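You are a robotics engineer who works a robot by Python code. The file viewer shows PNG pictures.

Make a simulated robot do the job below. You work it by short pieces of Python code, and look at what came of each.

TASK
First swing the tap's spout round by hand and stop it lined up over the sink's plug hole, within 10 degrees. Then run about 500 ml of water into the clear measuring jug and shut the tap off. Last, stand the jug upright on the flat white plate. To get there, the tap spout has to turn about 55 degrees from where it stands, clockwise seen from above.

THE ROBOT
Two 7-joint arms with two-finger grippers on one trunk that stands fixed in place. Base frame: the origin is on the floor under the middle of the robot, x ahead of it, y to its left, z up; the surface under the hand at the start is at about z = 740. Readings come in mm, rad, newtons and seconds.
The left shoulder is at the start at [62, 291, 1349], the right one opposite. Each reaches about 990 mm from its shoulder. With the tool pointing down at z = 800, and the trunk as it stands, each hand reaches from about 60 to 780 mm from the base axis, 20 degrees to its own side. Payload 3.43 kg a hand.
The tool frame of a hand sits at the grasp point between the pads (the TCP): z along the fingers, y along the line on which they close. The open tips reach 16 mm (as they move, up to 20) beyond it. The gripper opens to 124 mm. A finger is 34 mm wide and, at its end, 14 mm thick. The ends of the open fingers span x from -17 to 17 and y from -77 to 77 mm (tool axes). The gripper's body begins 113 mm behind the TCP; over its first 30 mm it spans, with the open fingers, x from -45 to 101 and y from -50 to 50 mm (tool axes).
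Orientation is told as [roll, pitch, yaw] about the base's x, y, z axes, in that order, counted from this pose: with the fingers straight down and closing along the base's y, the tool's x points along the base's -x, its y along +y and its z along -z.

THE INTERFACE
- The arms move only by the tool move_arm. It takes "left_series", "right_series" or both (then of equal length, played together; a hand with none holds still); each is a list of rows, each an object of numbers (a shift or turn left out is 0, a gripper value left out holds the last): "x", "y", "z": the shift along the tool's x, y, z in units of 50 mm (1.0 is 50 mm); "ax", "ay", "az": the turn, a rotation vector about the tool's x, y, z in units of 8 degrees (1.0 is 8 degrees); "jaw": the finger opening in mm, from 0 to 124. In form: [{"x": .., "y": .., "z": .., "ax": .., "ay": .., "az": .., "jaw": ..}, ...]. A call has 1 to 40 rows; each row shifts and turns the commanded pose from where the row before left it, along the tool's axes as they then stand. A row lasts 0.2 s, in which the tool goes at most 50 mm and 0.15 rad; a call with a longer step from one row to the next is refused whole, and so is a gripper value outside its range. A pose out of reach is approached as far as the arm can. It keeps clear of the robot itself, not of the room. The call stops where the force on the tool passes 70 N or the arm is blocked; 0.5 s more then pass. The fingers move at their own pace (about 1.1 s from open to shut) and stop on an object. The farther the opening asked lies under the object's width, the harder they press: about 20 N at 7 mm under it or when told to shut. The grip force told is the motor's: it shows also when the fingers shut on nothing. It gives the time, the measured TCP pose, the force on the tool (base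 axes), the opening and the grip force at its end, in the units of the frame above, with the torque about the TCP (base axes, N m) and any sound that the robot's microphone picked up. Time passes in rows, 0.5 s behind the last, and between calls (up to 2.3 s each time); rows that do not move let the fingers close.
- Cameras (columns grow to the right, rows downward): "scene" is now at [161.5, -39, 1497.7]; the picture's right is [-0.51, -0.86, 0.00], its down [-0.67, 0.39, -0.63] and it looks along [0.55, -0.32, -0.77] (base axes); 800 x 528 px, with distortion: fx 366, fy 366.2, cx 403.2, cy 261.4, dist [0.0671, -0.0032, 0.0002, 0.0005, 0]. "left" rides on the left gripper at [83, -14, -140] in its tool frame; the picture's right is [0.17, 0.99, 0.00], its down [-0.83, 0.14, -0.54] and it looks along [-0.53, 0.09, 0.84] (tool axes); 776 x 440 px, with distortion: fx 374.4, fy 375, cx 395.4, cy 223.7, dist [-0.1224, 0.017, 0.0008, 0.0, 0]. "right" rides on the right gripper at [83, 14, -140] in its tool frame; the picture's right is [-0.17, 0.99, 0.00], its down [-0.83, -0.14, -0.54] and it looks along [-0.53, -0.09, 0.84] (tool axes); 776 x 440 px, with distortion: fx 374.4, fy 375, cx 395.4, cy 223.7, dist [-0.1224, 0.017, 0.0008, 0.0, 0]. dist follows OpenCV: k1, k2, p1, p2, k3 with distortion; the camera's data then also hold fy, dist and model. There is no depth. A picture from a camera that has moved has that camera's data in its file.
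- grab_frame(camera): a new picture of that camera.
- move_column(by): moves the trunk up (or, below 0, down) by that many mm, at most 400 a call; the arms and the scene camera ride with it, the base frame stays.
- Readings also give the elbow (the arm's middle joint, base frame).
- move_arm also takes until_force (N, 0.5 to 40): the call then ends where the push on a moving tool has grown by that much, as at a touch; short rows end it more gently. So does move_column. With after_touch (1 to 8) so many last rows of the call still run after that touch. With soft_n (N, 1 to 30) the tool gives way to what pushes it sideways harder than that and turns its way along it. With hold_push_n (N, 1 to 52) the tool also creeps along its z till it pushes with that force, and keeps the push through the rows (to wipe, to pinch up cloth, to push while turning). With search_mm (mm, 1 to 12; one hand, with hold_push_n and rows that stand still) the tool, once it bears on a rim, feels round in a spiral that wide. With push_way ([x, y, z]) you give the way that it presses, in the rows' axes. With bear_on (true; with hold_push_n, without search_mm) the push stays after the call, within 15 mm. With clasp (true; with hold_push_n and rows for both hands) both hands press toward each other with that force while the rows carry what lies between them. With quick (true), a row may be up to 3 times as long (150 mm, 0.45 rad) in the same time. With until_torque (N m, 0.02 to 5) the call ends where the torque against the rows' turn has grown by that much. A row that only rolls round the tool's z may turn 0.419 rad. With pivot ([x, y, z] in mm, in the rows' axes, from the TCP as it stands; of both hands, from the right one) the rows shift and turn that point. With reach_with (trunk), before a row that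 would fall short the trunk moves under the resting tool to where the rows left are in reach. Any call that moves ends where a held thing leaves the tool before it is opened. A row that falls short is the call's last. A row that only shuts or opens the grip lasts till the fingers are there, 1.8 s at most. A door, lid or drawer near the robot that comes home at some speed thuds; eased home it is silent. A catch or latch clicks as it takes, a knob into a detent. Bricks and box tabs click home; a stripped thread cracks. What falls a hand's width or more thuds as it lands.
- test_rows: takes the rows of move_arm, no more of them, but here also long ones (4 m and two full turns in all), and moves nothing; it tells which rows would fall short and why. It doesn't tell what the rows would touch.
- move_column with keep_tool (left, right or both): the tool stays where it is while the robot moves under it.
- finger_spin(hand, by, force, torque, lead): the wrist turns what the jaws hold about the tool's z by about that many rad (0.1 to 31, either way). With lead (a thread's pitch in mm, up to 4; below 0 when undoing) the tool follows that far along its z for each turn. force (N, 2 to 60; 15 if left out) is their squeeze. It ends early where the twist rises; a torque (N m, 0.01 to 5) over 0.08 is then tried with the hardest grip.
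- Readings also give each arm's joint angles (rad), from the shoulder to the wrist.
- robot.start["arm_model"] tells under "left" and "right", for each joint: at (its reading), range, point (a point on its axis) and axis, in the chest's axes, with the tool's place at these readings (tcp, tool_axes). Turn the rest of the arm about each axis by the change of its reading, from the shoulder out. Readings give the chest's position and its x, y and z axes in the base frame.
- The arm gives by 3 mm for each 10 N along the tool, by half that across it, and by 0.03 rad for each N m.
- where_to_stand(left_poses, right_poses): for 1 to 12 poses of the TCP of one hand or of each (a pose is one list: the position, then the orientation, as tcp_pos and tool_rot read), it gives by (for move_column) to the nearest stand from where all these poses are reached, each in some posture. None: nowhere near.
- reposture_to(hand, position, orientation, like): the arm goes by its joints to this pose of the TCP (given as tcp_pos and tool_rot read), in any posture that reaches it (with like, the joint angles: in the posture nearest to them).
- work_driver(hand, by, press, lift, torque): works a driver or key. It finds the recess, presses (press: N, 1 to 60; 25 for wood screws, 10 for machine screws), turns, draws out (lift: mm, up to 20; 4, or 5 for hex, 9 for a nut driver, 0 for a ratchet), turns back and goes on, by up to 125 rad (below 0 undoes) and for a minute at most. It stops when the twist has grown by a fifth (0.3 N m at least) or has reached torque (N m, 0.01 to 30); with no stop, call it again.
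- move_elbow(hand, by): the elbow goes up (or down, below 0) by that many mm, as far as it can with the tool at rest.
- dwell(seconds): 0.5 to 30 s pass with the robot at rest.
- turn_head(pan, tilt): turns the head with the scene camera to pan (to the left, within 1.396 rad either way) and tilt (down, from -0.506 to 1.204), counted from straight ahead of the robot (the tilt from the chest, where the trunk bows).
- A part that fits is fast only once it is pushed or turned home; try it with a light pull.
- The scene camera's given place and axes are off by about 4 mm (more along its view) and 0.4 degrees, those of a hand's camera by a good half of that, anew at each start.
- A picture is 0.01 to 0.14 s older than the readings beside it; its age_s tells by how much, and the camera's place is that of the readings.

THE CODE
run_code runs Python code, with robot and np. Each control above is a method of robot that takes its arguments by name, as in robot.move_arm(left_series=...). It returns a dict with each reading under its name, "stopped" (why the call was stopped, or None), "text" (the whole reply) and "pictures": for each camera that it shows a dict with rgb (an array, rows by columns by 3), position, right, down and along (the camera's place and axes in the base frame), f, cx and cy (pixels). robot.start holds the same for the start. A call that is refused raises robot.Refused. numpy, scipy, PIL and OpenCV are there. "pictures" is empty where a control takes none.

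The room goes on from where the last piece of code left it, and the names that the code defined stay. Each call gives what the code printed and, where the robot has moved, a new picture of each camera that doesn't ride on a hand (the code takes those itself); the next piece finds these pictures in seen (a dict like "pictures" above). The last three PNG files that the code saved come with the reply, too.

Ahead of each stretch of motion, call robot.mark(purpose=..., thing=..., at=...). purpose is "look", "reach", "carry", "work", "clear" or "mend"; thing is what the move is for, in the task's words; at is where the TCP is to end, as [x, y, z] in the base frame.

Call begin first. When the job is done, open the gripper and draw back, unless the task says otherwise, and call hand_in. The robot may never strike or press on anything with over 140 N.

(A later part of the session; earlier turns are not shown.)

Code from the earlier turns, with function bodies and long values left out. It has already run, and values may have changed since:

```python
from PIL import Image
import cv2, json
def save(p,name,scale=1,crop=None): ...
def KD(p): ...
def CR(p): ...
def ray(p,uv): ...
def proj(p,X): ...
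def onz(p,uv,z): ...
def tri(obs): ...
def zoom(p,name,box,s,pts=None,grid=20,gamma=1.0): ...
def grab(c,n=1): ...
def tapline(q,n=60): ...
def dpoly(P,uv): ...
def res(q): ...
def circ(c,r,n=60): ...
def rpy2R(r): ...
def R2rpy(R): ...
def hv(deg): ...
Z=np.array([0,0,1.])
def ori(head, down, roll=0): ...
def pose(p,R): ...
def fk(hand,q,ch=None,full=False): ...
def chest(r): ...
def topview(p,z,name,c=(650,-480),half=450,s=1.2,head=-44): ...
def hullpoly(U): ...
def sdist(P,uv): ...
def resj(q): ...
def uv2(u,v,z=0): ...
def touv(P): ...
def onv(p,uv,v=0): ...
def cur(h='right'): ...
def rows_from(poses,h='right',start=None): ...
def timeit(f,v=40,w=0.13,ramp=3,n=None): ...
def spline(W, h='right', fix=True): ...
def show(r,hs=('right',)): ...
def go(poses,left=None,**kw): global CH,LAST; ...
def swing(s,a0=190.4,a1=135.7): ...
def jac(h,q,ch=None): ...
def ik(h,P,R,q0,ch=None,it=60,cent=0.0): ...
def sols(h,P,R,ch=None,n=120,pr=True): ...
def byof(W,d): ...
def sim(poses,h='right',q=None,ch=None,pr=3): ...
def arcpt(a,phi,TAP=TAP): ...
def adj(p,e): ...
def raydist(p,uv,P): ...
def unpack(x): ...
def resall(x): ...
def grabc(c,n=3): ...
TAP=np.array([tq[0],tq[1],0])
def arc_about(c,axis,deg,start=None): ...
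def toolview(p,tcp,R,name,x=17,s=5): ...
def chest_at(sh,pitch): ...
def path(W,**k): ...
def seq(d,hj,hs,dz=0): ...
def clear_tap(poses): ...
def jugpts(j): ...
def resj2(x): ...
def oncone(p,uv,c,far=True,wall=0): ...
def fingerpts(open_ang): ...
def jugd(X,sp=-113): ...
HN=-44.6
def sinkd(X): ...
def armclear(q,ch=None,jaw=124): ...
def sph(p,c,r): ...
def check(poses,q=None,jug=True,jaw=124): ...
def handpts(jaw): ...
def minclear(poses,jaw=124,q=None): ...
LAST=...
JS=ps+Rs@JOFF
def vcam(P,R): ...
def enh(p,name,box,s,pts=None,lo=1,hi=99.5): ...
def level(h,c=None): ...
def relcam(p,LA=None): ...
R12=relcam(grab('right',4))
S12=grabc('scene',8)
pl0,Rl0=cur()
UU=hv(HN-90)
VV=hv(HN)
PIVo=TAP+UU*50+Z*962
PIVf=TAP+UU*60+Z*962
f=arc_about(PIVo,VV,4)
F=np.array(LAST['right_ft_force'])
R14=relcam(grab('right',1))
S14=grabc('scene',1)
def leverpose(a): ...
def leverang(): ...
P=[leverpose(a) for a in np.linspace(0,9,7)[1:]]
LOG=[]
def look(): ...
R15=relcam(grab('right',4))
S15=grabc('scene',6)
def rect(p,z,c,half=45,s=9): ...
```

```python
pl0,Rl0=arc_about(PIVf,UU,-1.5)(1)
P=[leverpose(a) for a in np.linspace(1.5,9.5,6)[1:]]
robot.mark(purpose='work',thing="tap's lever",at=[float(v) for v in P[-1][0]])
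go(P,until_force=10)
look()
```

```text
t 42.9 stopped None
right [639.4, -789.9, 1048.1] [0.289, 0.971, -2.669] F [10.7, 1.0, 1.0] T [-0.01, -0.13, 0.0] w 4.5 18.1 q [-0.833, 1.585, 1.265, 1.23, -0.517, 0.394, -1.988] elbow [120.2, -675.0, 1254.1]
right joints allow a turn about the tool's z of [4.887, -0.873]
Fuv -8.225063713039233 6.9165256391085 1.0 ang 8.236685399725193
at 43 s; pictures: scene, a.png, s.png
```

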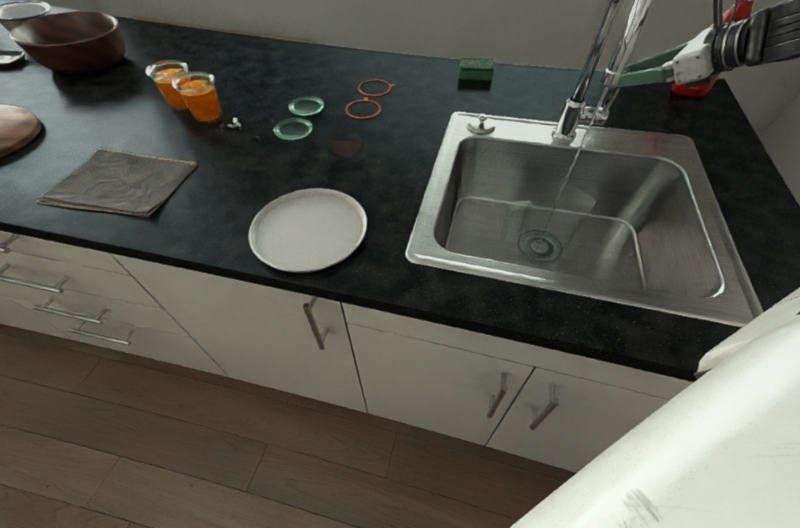

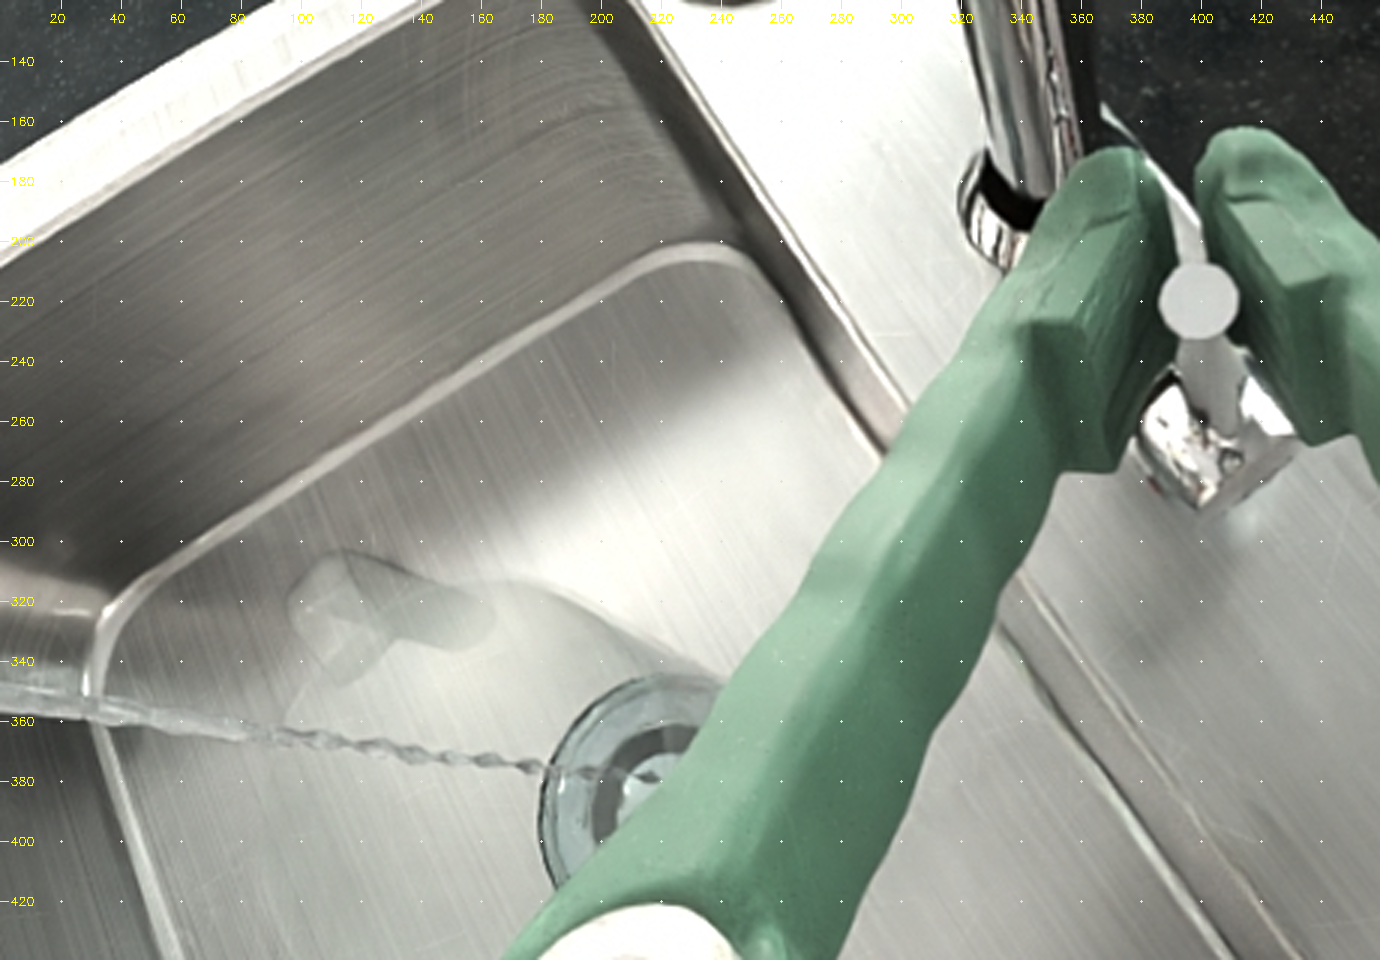

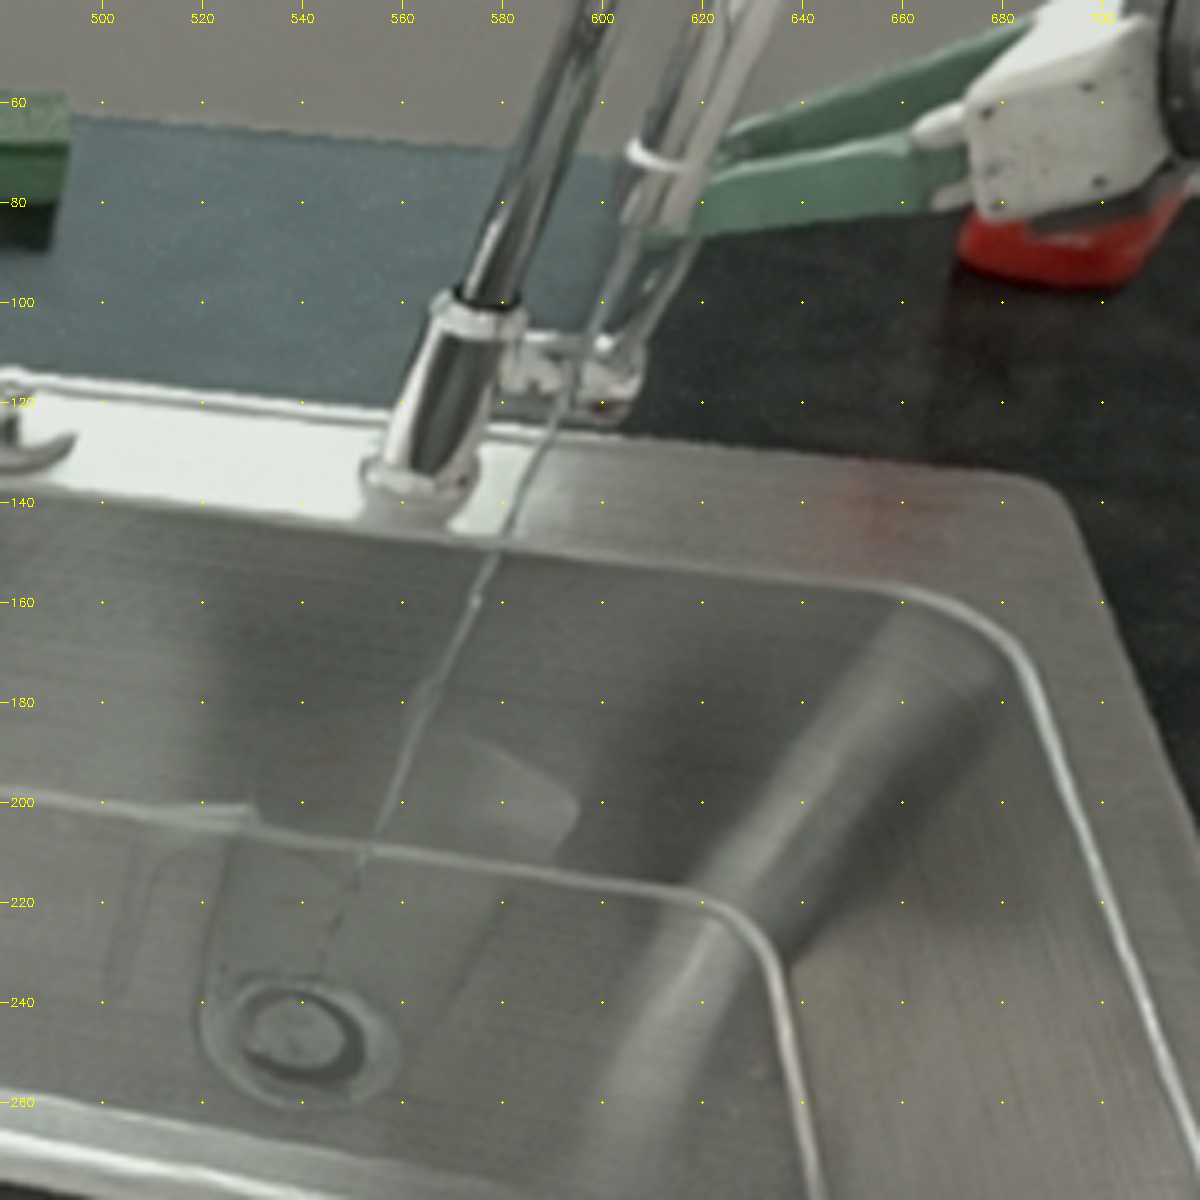

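```python
def unwrap(p,c,a0=-180,a1=180,h0=-5,h1=160,sa=3,sh=4,wall=2.0,ann=True):
    A,H=np.meshgrid(np.radians(np.arange(a0,a1,1/sa)),np.arange(h1,h0,-1/sh))
    r=48.9+.0742*(H-2)-wall
    X=np.stack([c[0]+r*np.cos(A),c[1]+r*np.sin(A),c[2]+H],-1)
    M=proj(p,X.reshape(-1,3)).reshape(*A.shape,2).astype(np.float32)
    im=cv2.remap(p['rgb'],M[...,0],M[...,1],cv2.INTER_CUBIC)
    if ann:
        a=im.astype(float);l,h=np.percentile(a[a.sum(-1)>0],[1,99]);im=np.clip((a-l)/(h-l)*255,0,255).astype(np.uint8)
        for hh in range(0,h1,10):
            y=int((h1-hh)*sh);cv2.putText(im,str(hh),(2,y+4),0,.4,(255,0,255),1)
            for x in range(30,im.shape[1],30): cv2.circle(im,(x,y),1,(255,0,255),-1)
    return im
def look():
    F=np.array(LAST['right_ft_force']);print('t',LAST['clock'],'Fuv',F@UU,F@VV,F[2],'ang',leverang())
    r=relcam(grab('right',1));s=grabc('scene',1);LOG.append((LAST['clock'],leverang(),s,r))
    zoom(r,'a.png',(60,280,280,440),5);enh(s,'s.png',(495,175,605,268),9,hi=96)
    Image.fromarray(np.hstack([unwrap(r,JS,0,180),unwrap(s,JS,-150,30)])).save('u.png')
LAST=robot.dwell(seconds=3);show(LAST);look()
```

```text
t 46.4 stopped None
right [639.2, -789.8, 1048.0] [0.289, 0.971, -2.669] F [9.3, 2.0, -0.2] T [0.0, -0.13, 0.0] w 4.5 18.6 q [-0.833, 1.587, 1.265, 1.23, -0.517, 0.394, -1.988] elbow [120.2, -675.0, 1254.1]
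left_mean force [-0.05, 0.04, -0.04]
right_mean force [10.06, 1.14, 0.47]
t 46.4 Fuv -7.954075484837004 5.217536121725943 -0.2 ang 8.384340596290397
at 46 s; pictures: scene, a.png, s.png, u.png
```

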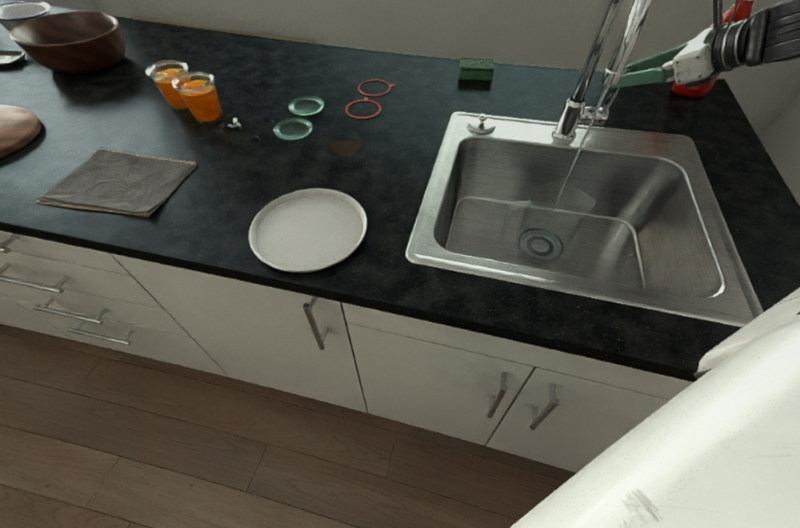

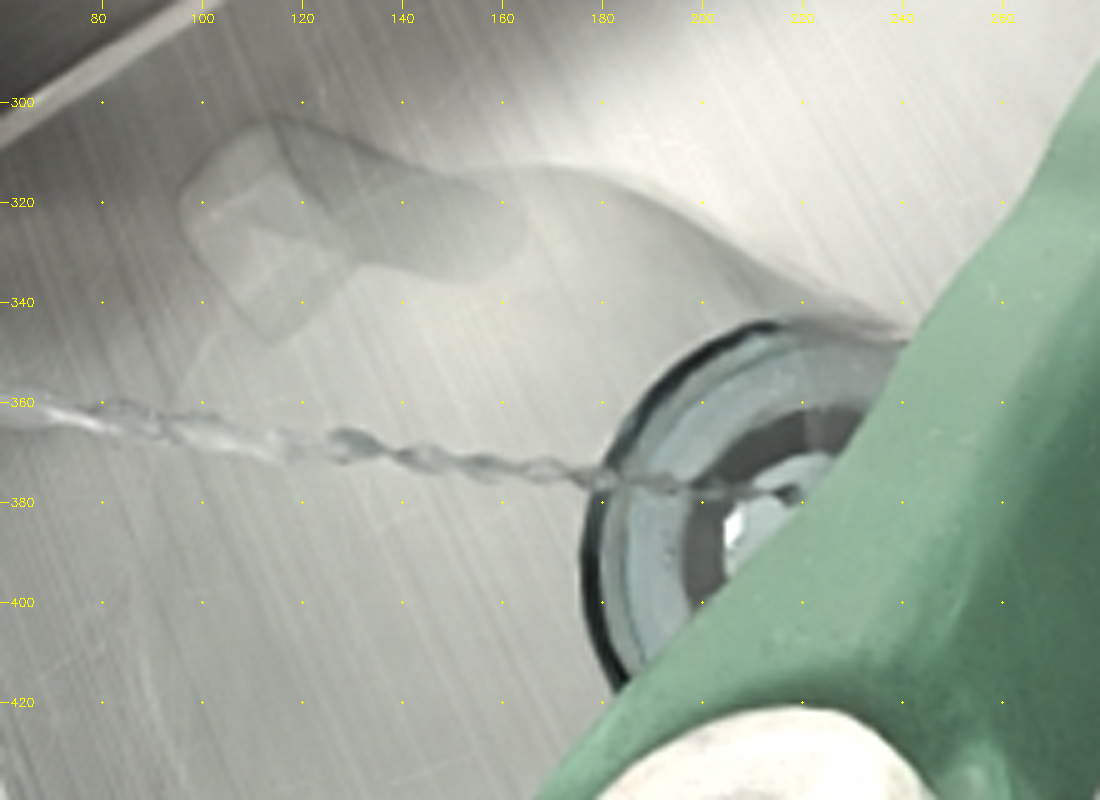

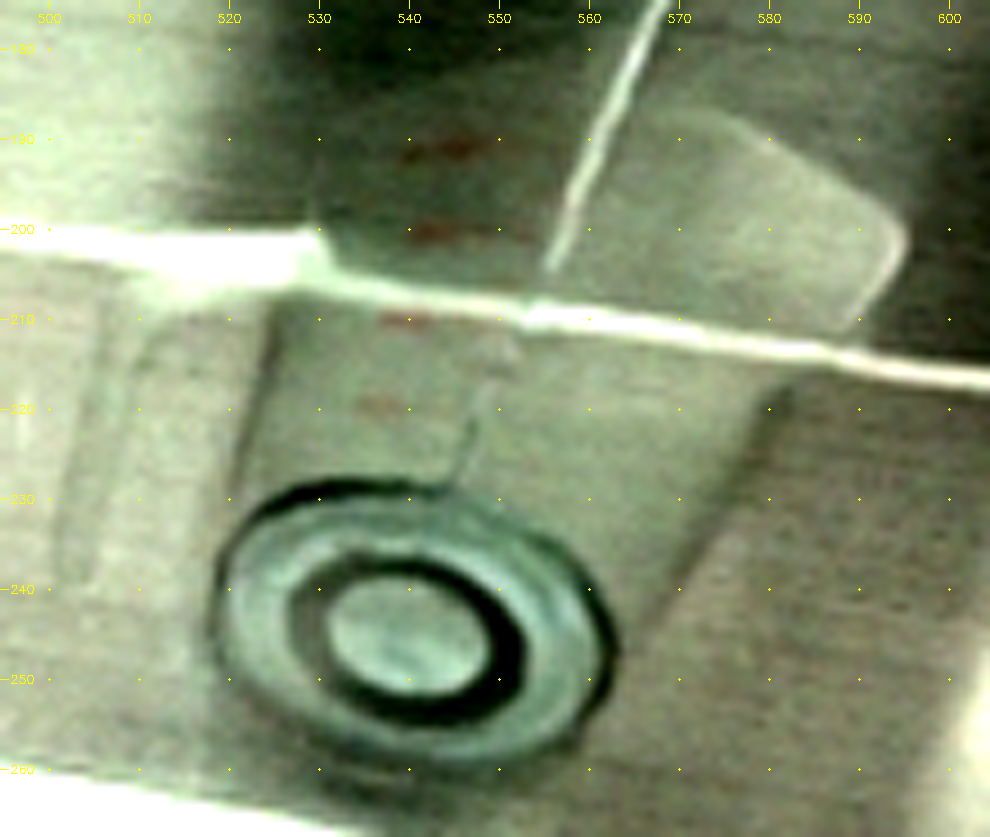

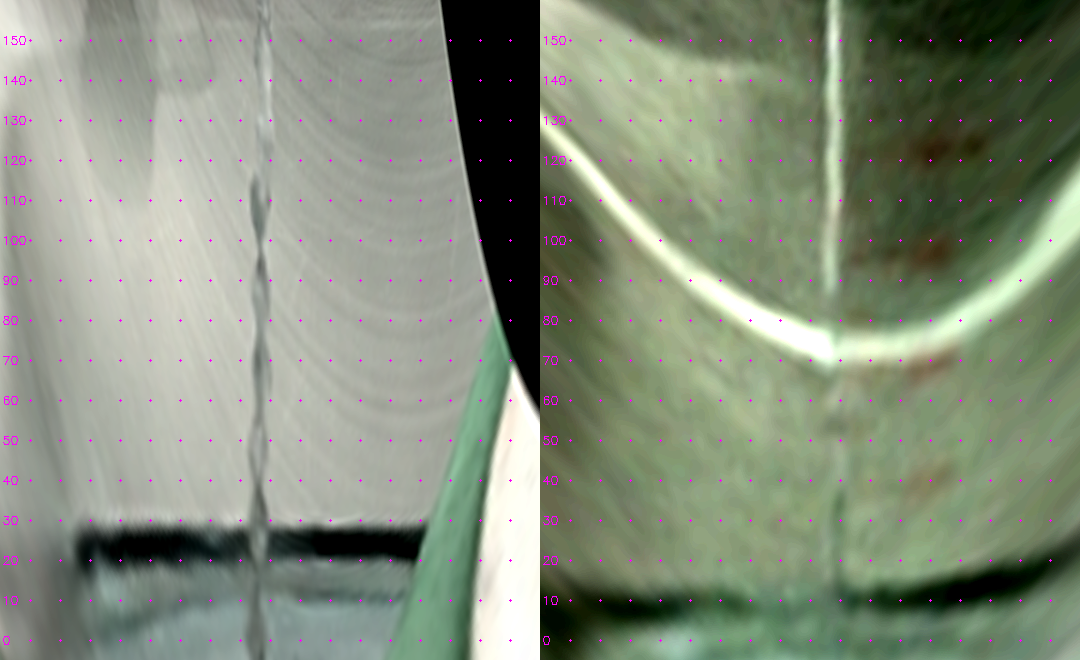

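```python
f=arc_about(PIVf,UU,5);P=[f(s) for s in (.3,.7,1)]
robot.mark(purpose='work',thing="tap's lever",at=[float(v) for v in P[-1][0]])
go(P);look()
LAST=robot.dwell(seconds=2.5);look()
Image.fromarray(np.hstack([unwrap(l[2],JS,-70,20) for l in LOG[-4:]])).save('v.png')
```

```text
t 47.5 stopped None
right [634.2, -785.5, 1047.5] [0.447, 0.99, -2.539] F [10.6, 1.3, -0.1] T [0.0, -0.17, 0.06] w 4.5 18.1 q [-0.843, 1.532, 1.237, 1.326, -0.405, 0.326, -2.009] elbow [100.1, -677.9, 1244.1]
right joints allow a turn about the tool's z of [5.061, -0.873]
t 47.5 Fuv -8.368456221537016 6.634677118610851 -0.1 ang 12.713117907850693
t 50.0 Fuv -7.7315819773434535 6.700943226712034 -0.1 ang 12.908266859841342
at 50 s; pictures: scene, s.png, u.png, v.png
```

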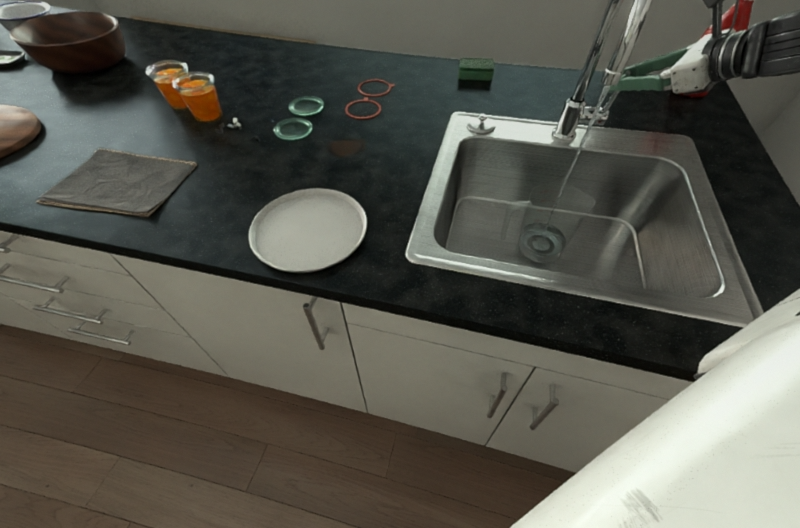

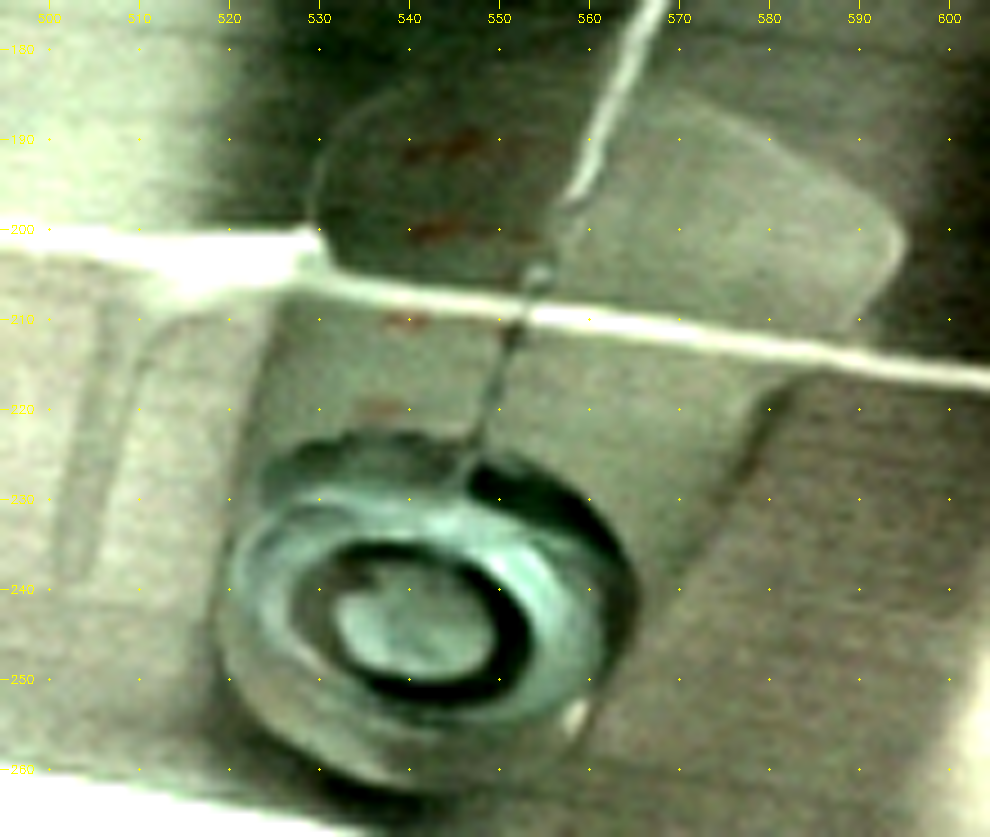

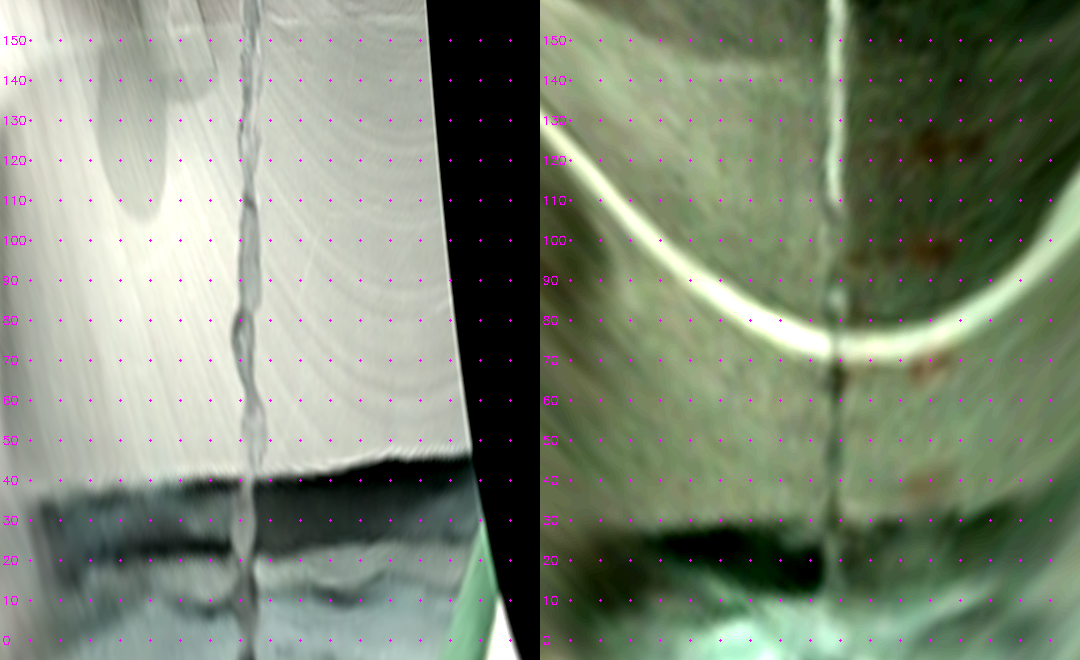

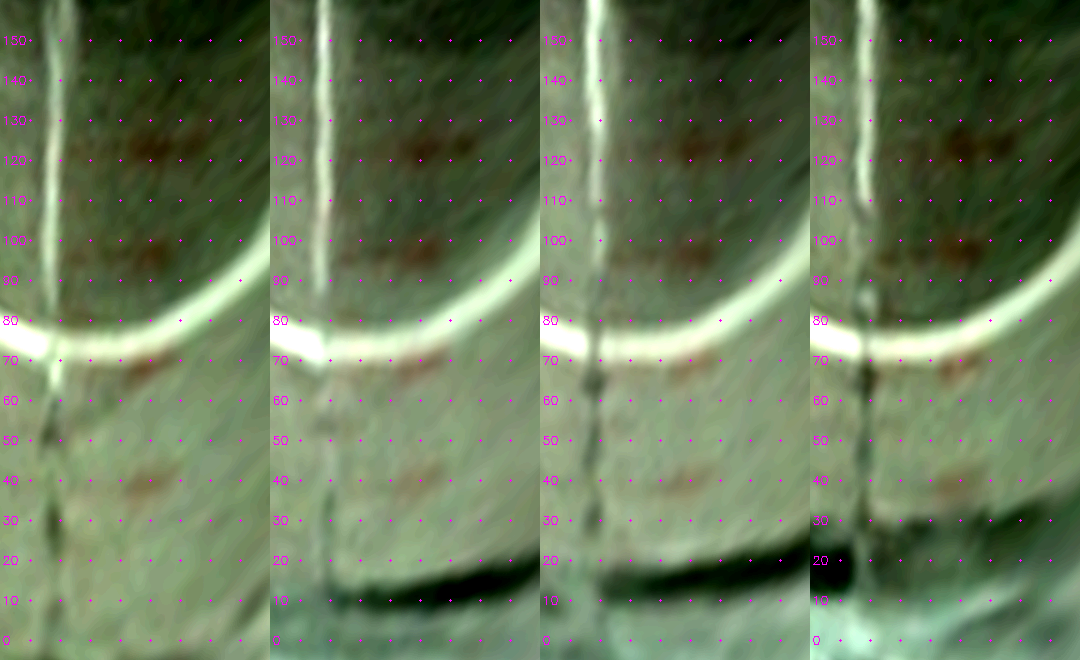

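```python
for i in range(3):
    LAST=robot.dwell(seconds=2);look()
Image.fromarray(np.hstack([unwrap(l[2],JS,-70,20) for l in LOG[-4:]])).save('v.png')
Image.fromarray(np.hstack([unwrap(l[3],JS,50,140) for l in LOG[-4:]])).save('w.png')
def edge(p,a0,a1,top=100,thr=.85):
    u=unwrap(p,JS,a0,a1,h0=0,h1=top,ann=False).astype(float)[...,0].mean(1);H=np.arange(top,0,-.25)
    g=np.convolve(u,np.r_[np.ones(8),-np.ones(8)],'same');g[:10]=0;g[-10:]=0
    return H[g.argmin()]
for l in LOG[1:]: print(l[0],edge(l[3],95,115),edge(l[2],-40,-15,top=67),edge(l[2],-90,-62,top=67),l[3].get('age_s'),l[2]['age_s'])
```

```text
t 52.4 Fuv -6.743631206652309 6.4111963118177195 -0.2 ang 12.999112732751772
t 54.4 Fuv -7.876949084440403 6.136258886417155 -0.1 ang 13.044195953095704
t 56.4 Fuv -8.579102137435566 6.84828493240815 0.0 ang 13.089897710040788
42.9 21.75 41.0 8.75 0.109 0.118
46.4 28.0 14.25 11.0 0.109 0.094
47.5 31.25 18.5 12.25 0.109 0.096
50.0 41.75 30.25 29.5 0.109 0.117
52.4 48.5 38.5 33.25 0.109 0.089
54.4 57.5 48.25 39.5 0.109 0.094
56.4 64.75 51.5 53.0 0.109 0.1
at 56 s; pictures: scene, u.png, v.png, w.png
```

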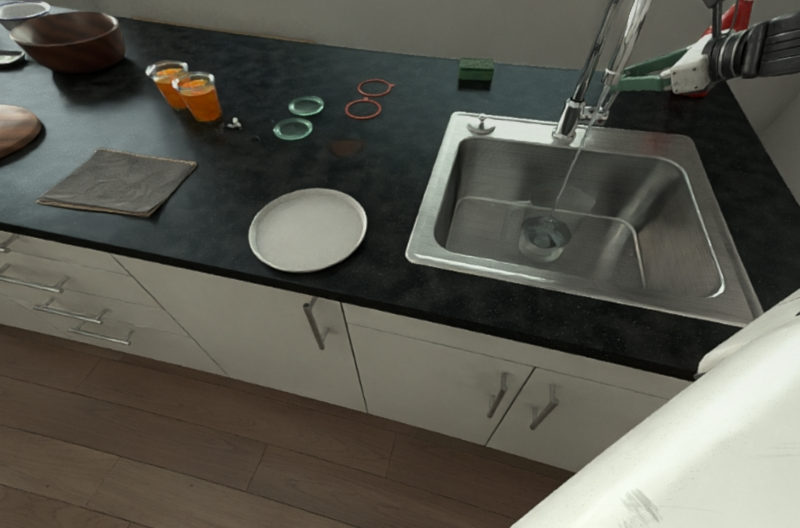

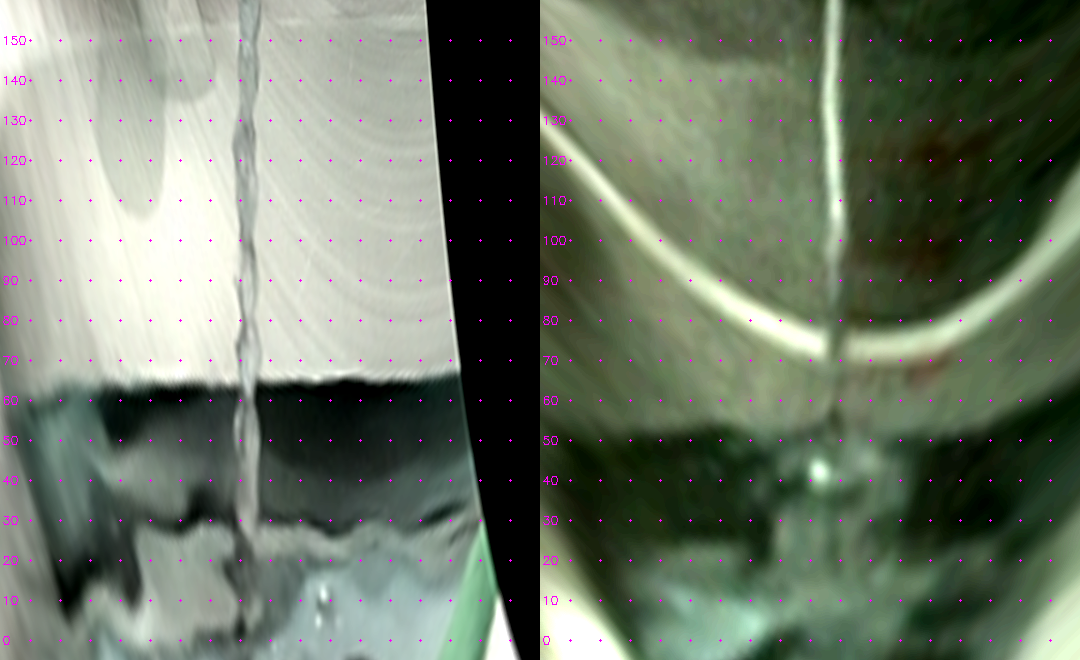

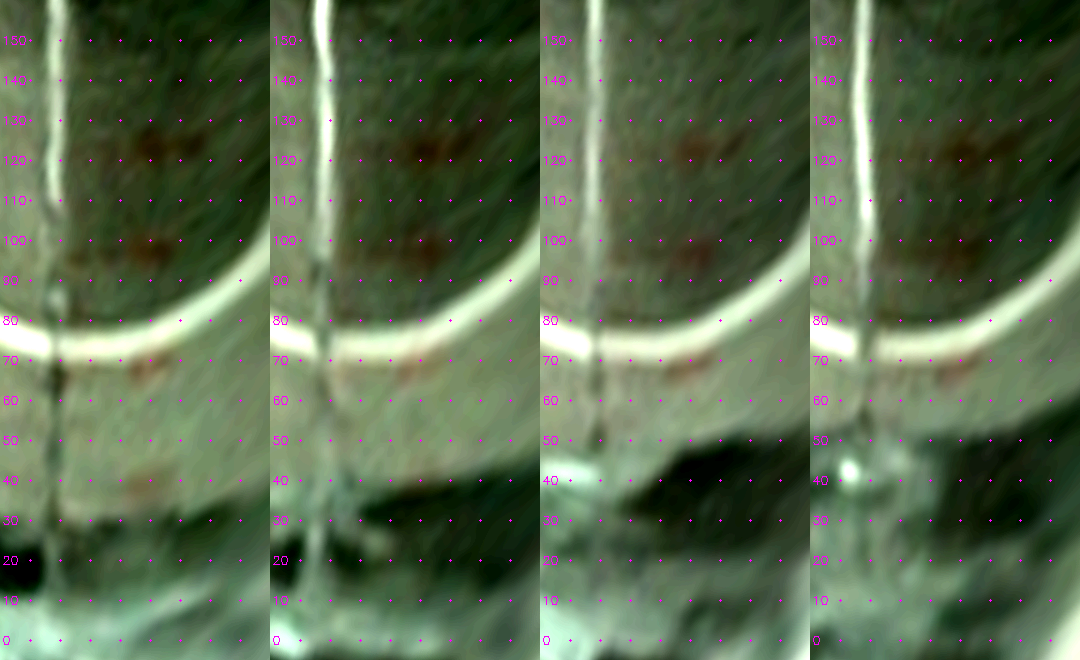

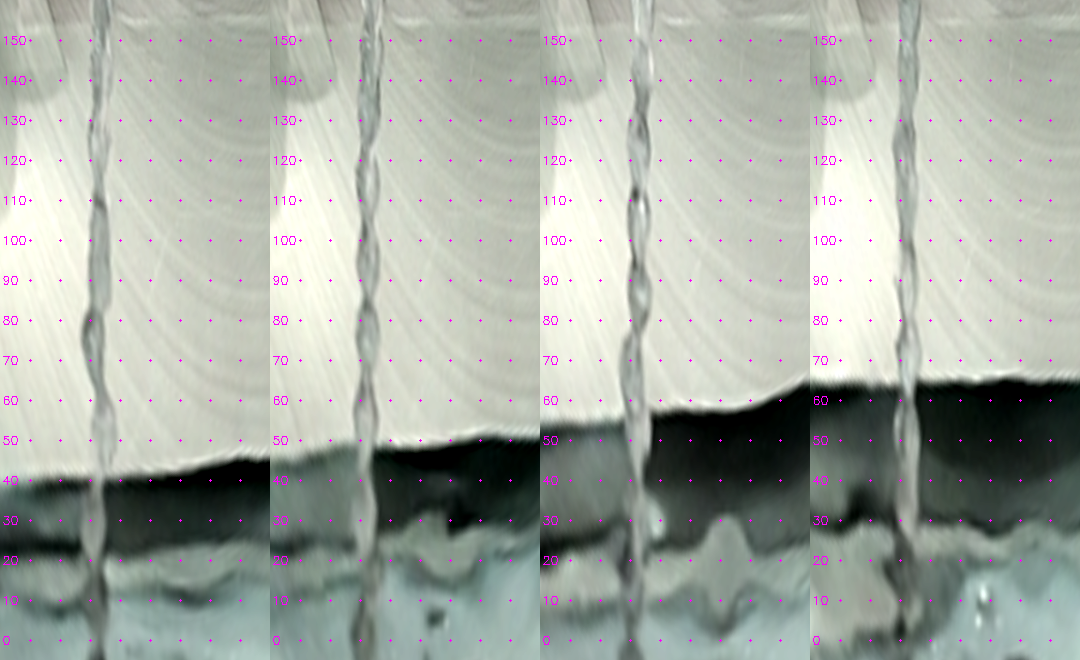

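```python
LAST=robot.dwell(seconds=1.5);look();print(edge(LOG[-1][3],95,115))
f=arc_about(PIVf,UU,-19);P=[f(a/19) for a in (3,6,9,11.5,13.3,14.5,15.5,16.4,17.3,18.2,19)]
rem=59.8-LAST['clock']
if rem>=.5: LAST=robot.dwell(seconds=rem)
look();print(edge(LOG[-1][3],95,115))
f=arc_about(PIVf,UU,-19);P=[f(a/19) for a in (3,6,9,11.5,13.3,14.5,15.5,16.4,17.3,18.2,19)]
robot.mark(purpose='work',thing="tap's lever",at=[float(v) for v in pl0])
go(P,until_force=11)
LAST=robot.dwell(seconds=1);show(LAST);look();print(edge(LOG[-1][3],95,115))
R16=LOG[-1][3]
Image.fromarray(np.vstack([np.hstack([rect(p,z,(60,0),25) for p in (R12,R14,R16)]) for z in (1066,972)])).save('b.png')
```

```text
t 57.9 Fuv -7.73651847384137 5.993853677218954 0.5 ang 13.194414512834758
70.0
t 59.8 Fuv -6.814833811251409 6.340981006518203 0.7 ang 13.096227473875924
75.5
t 61.8 stopped stopped in row 7 (right hand): the force on the tool changed by as much as was asked; the commanded pose now lies on the row's line, as far along as the tool got
right [645.5, -796.0, 1049.1] [0.045, 0.905, -2.866] F [1.3, -0.4, 1.5] T [0.05, -0.02, 0.0] w 4.0 17.1 q [-0.789, 1.71, 1.248, 1.009, -0.705, 0.541, -1.984] elbow [166.0, -668.4, 1264.5]
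right joints allow a turn about the tool's z of [5.061, -1.047]
stopped in row 7 (right hand) the force on the tool changed by as much as was asked; the commanded pose now lies on the row's line, as far along as the tool got
t 62.9 stopped None
right [645.5, -796.0, 1049.1] [0.045, 0.905, -2.864] F [2.6, 0.6, 2.6] T [0.01, -0.02, 0.02] w 4.0 17.4 q [-0.787, 1.712, 1.248, 1.009, -0.707, 0.541, -1.984] elbow [171.5, -668.1, 1264.5]
left_mean force [0.19, -0.02, 0.1]
right_mean force [2.75, 0.28, 2.21]
t 62.9 Fuv -2.25281356538202 1.4299758877794935 2.6 ang 2.516681071121046
82.5
at 64 s; pictures: scene, s.png, u.png, b.png
```

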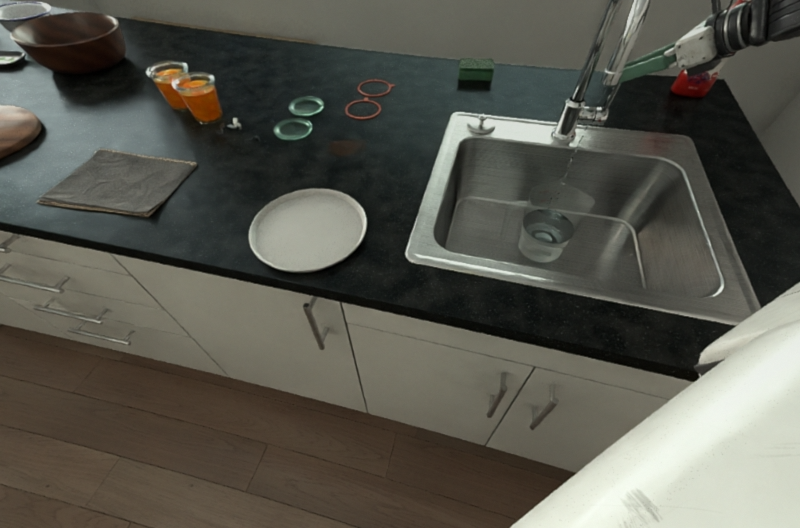

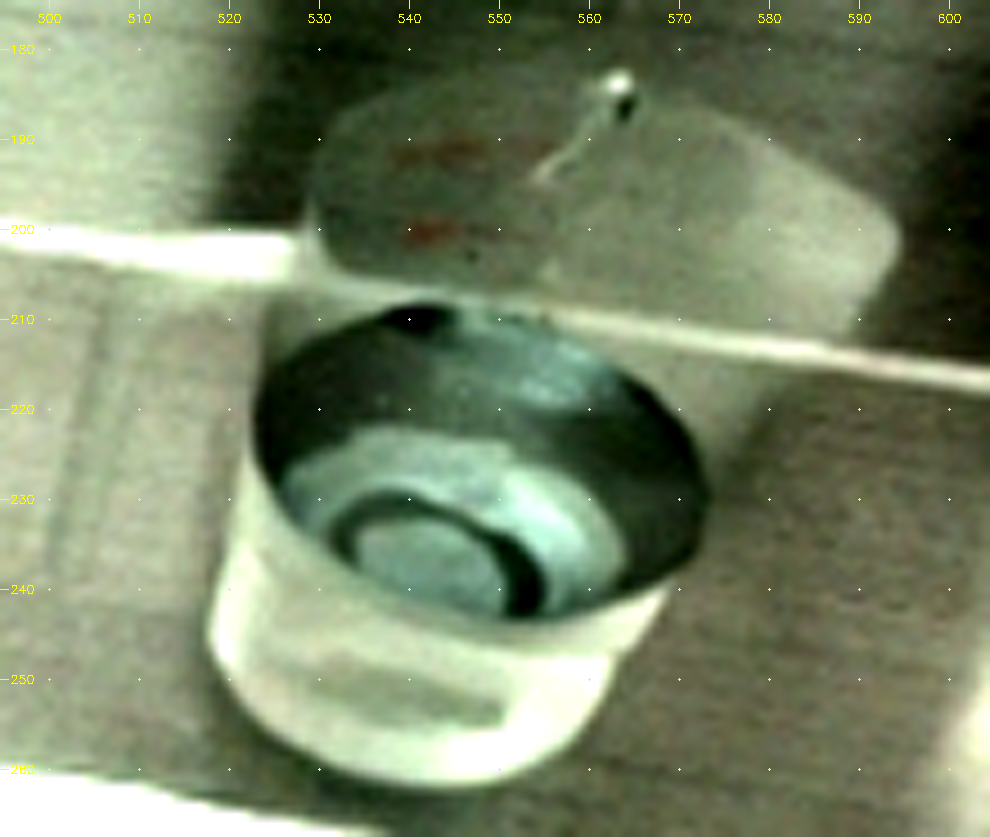

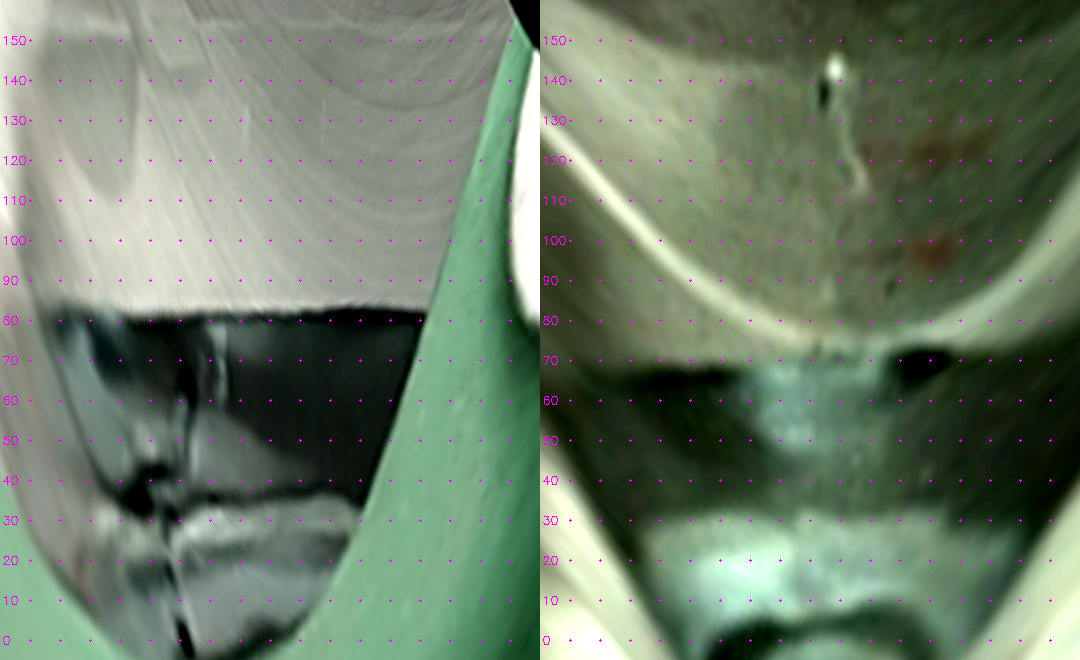

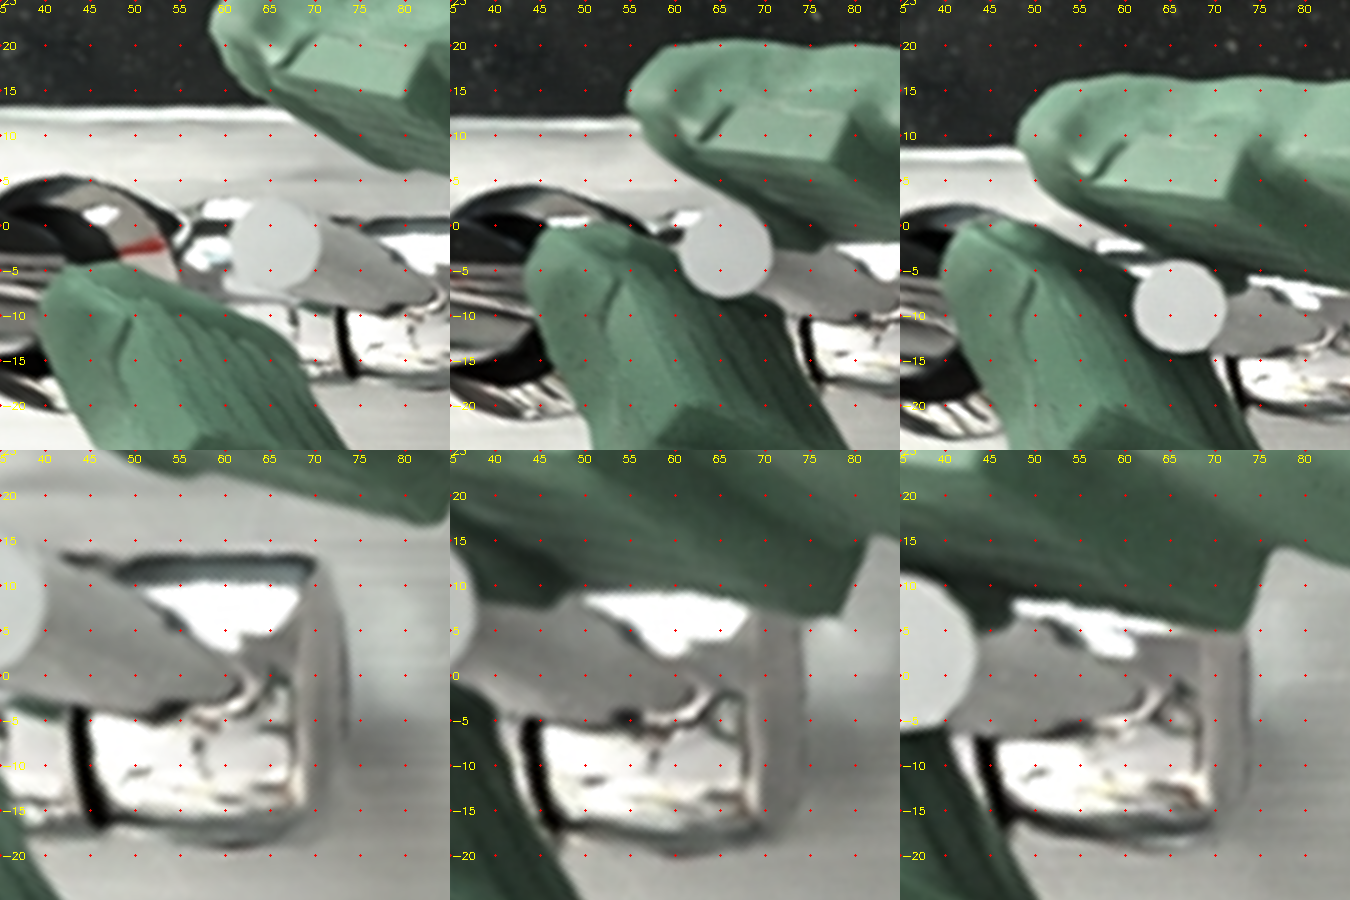

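```python
p,R=cur();Rn=arc_about(PIVf,UU,-3)(1)[1]
P=[(p+VV*4,arc_about(PIVf,UU,-1.5)(1)[1]),(p+VV*7.5,Rn),(p+VV*9.5,Rn)]
robot.mark(purpose='work',thing="tap's lever",at=[float(v) for v in p+VV*6])
go(P);look()
R17=LOG[-1][3]
Image.fromarray(np.vstack([np.hstack([rect(p,z,(60,0),25) for p in (R12,R16,R17)]) for z in (1066,972)])).save('b.png')
```

```text
t 65.0 stopped None
right [650.7, -798.4, 1048.2] [-0.027, 0.873, -2.915] F [-2.7, 6.6, 1.2] T [0.06, 0.03, -0.07] w 2.3 17.2 q [-0.784, 1.785, 1.218, 0.88, -0.761, 0.628, -1.997] elbow [191.4, -657.8, 1269.2]
right joints allow a turn about the tool's z of [5.236, -3.316]
t 65.0 Fuv -2.803558660453638 -6.5566804739437625 1.2 ang -1.0479205156126852
at 65 s; pictures: scene, s.png, u.png, b.png
```

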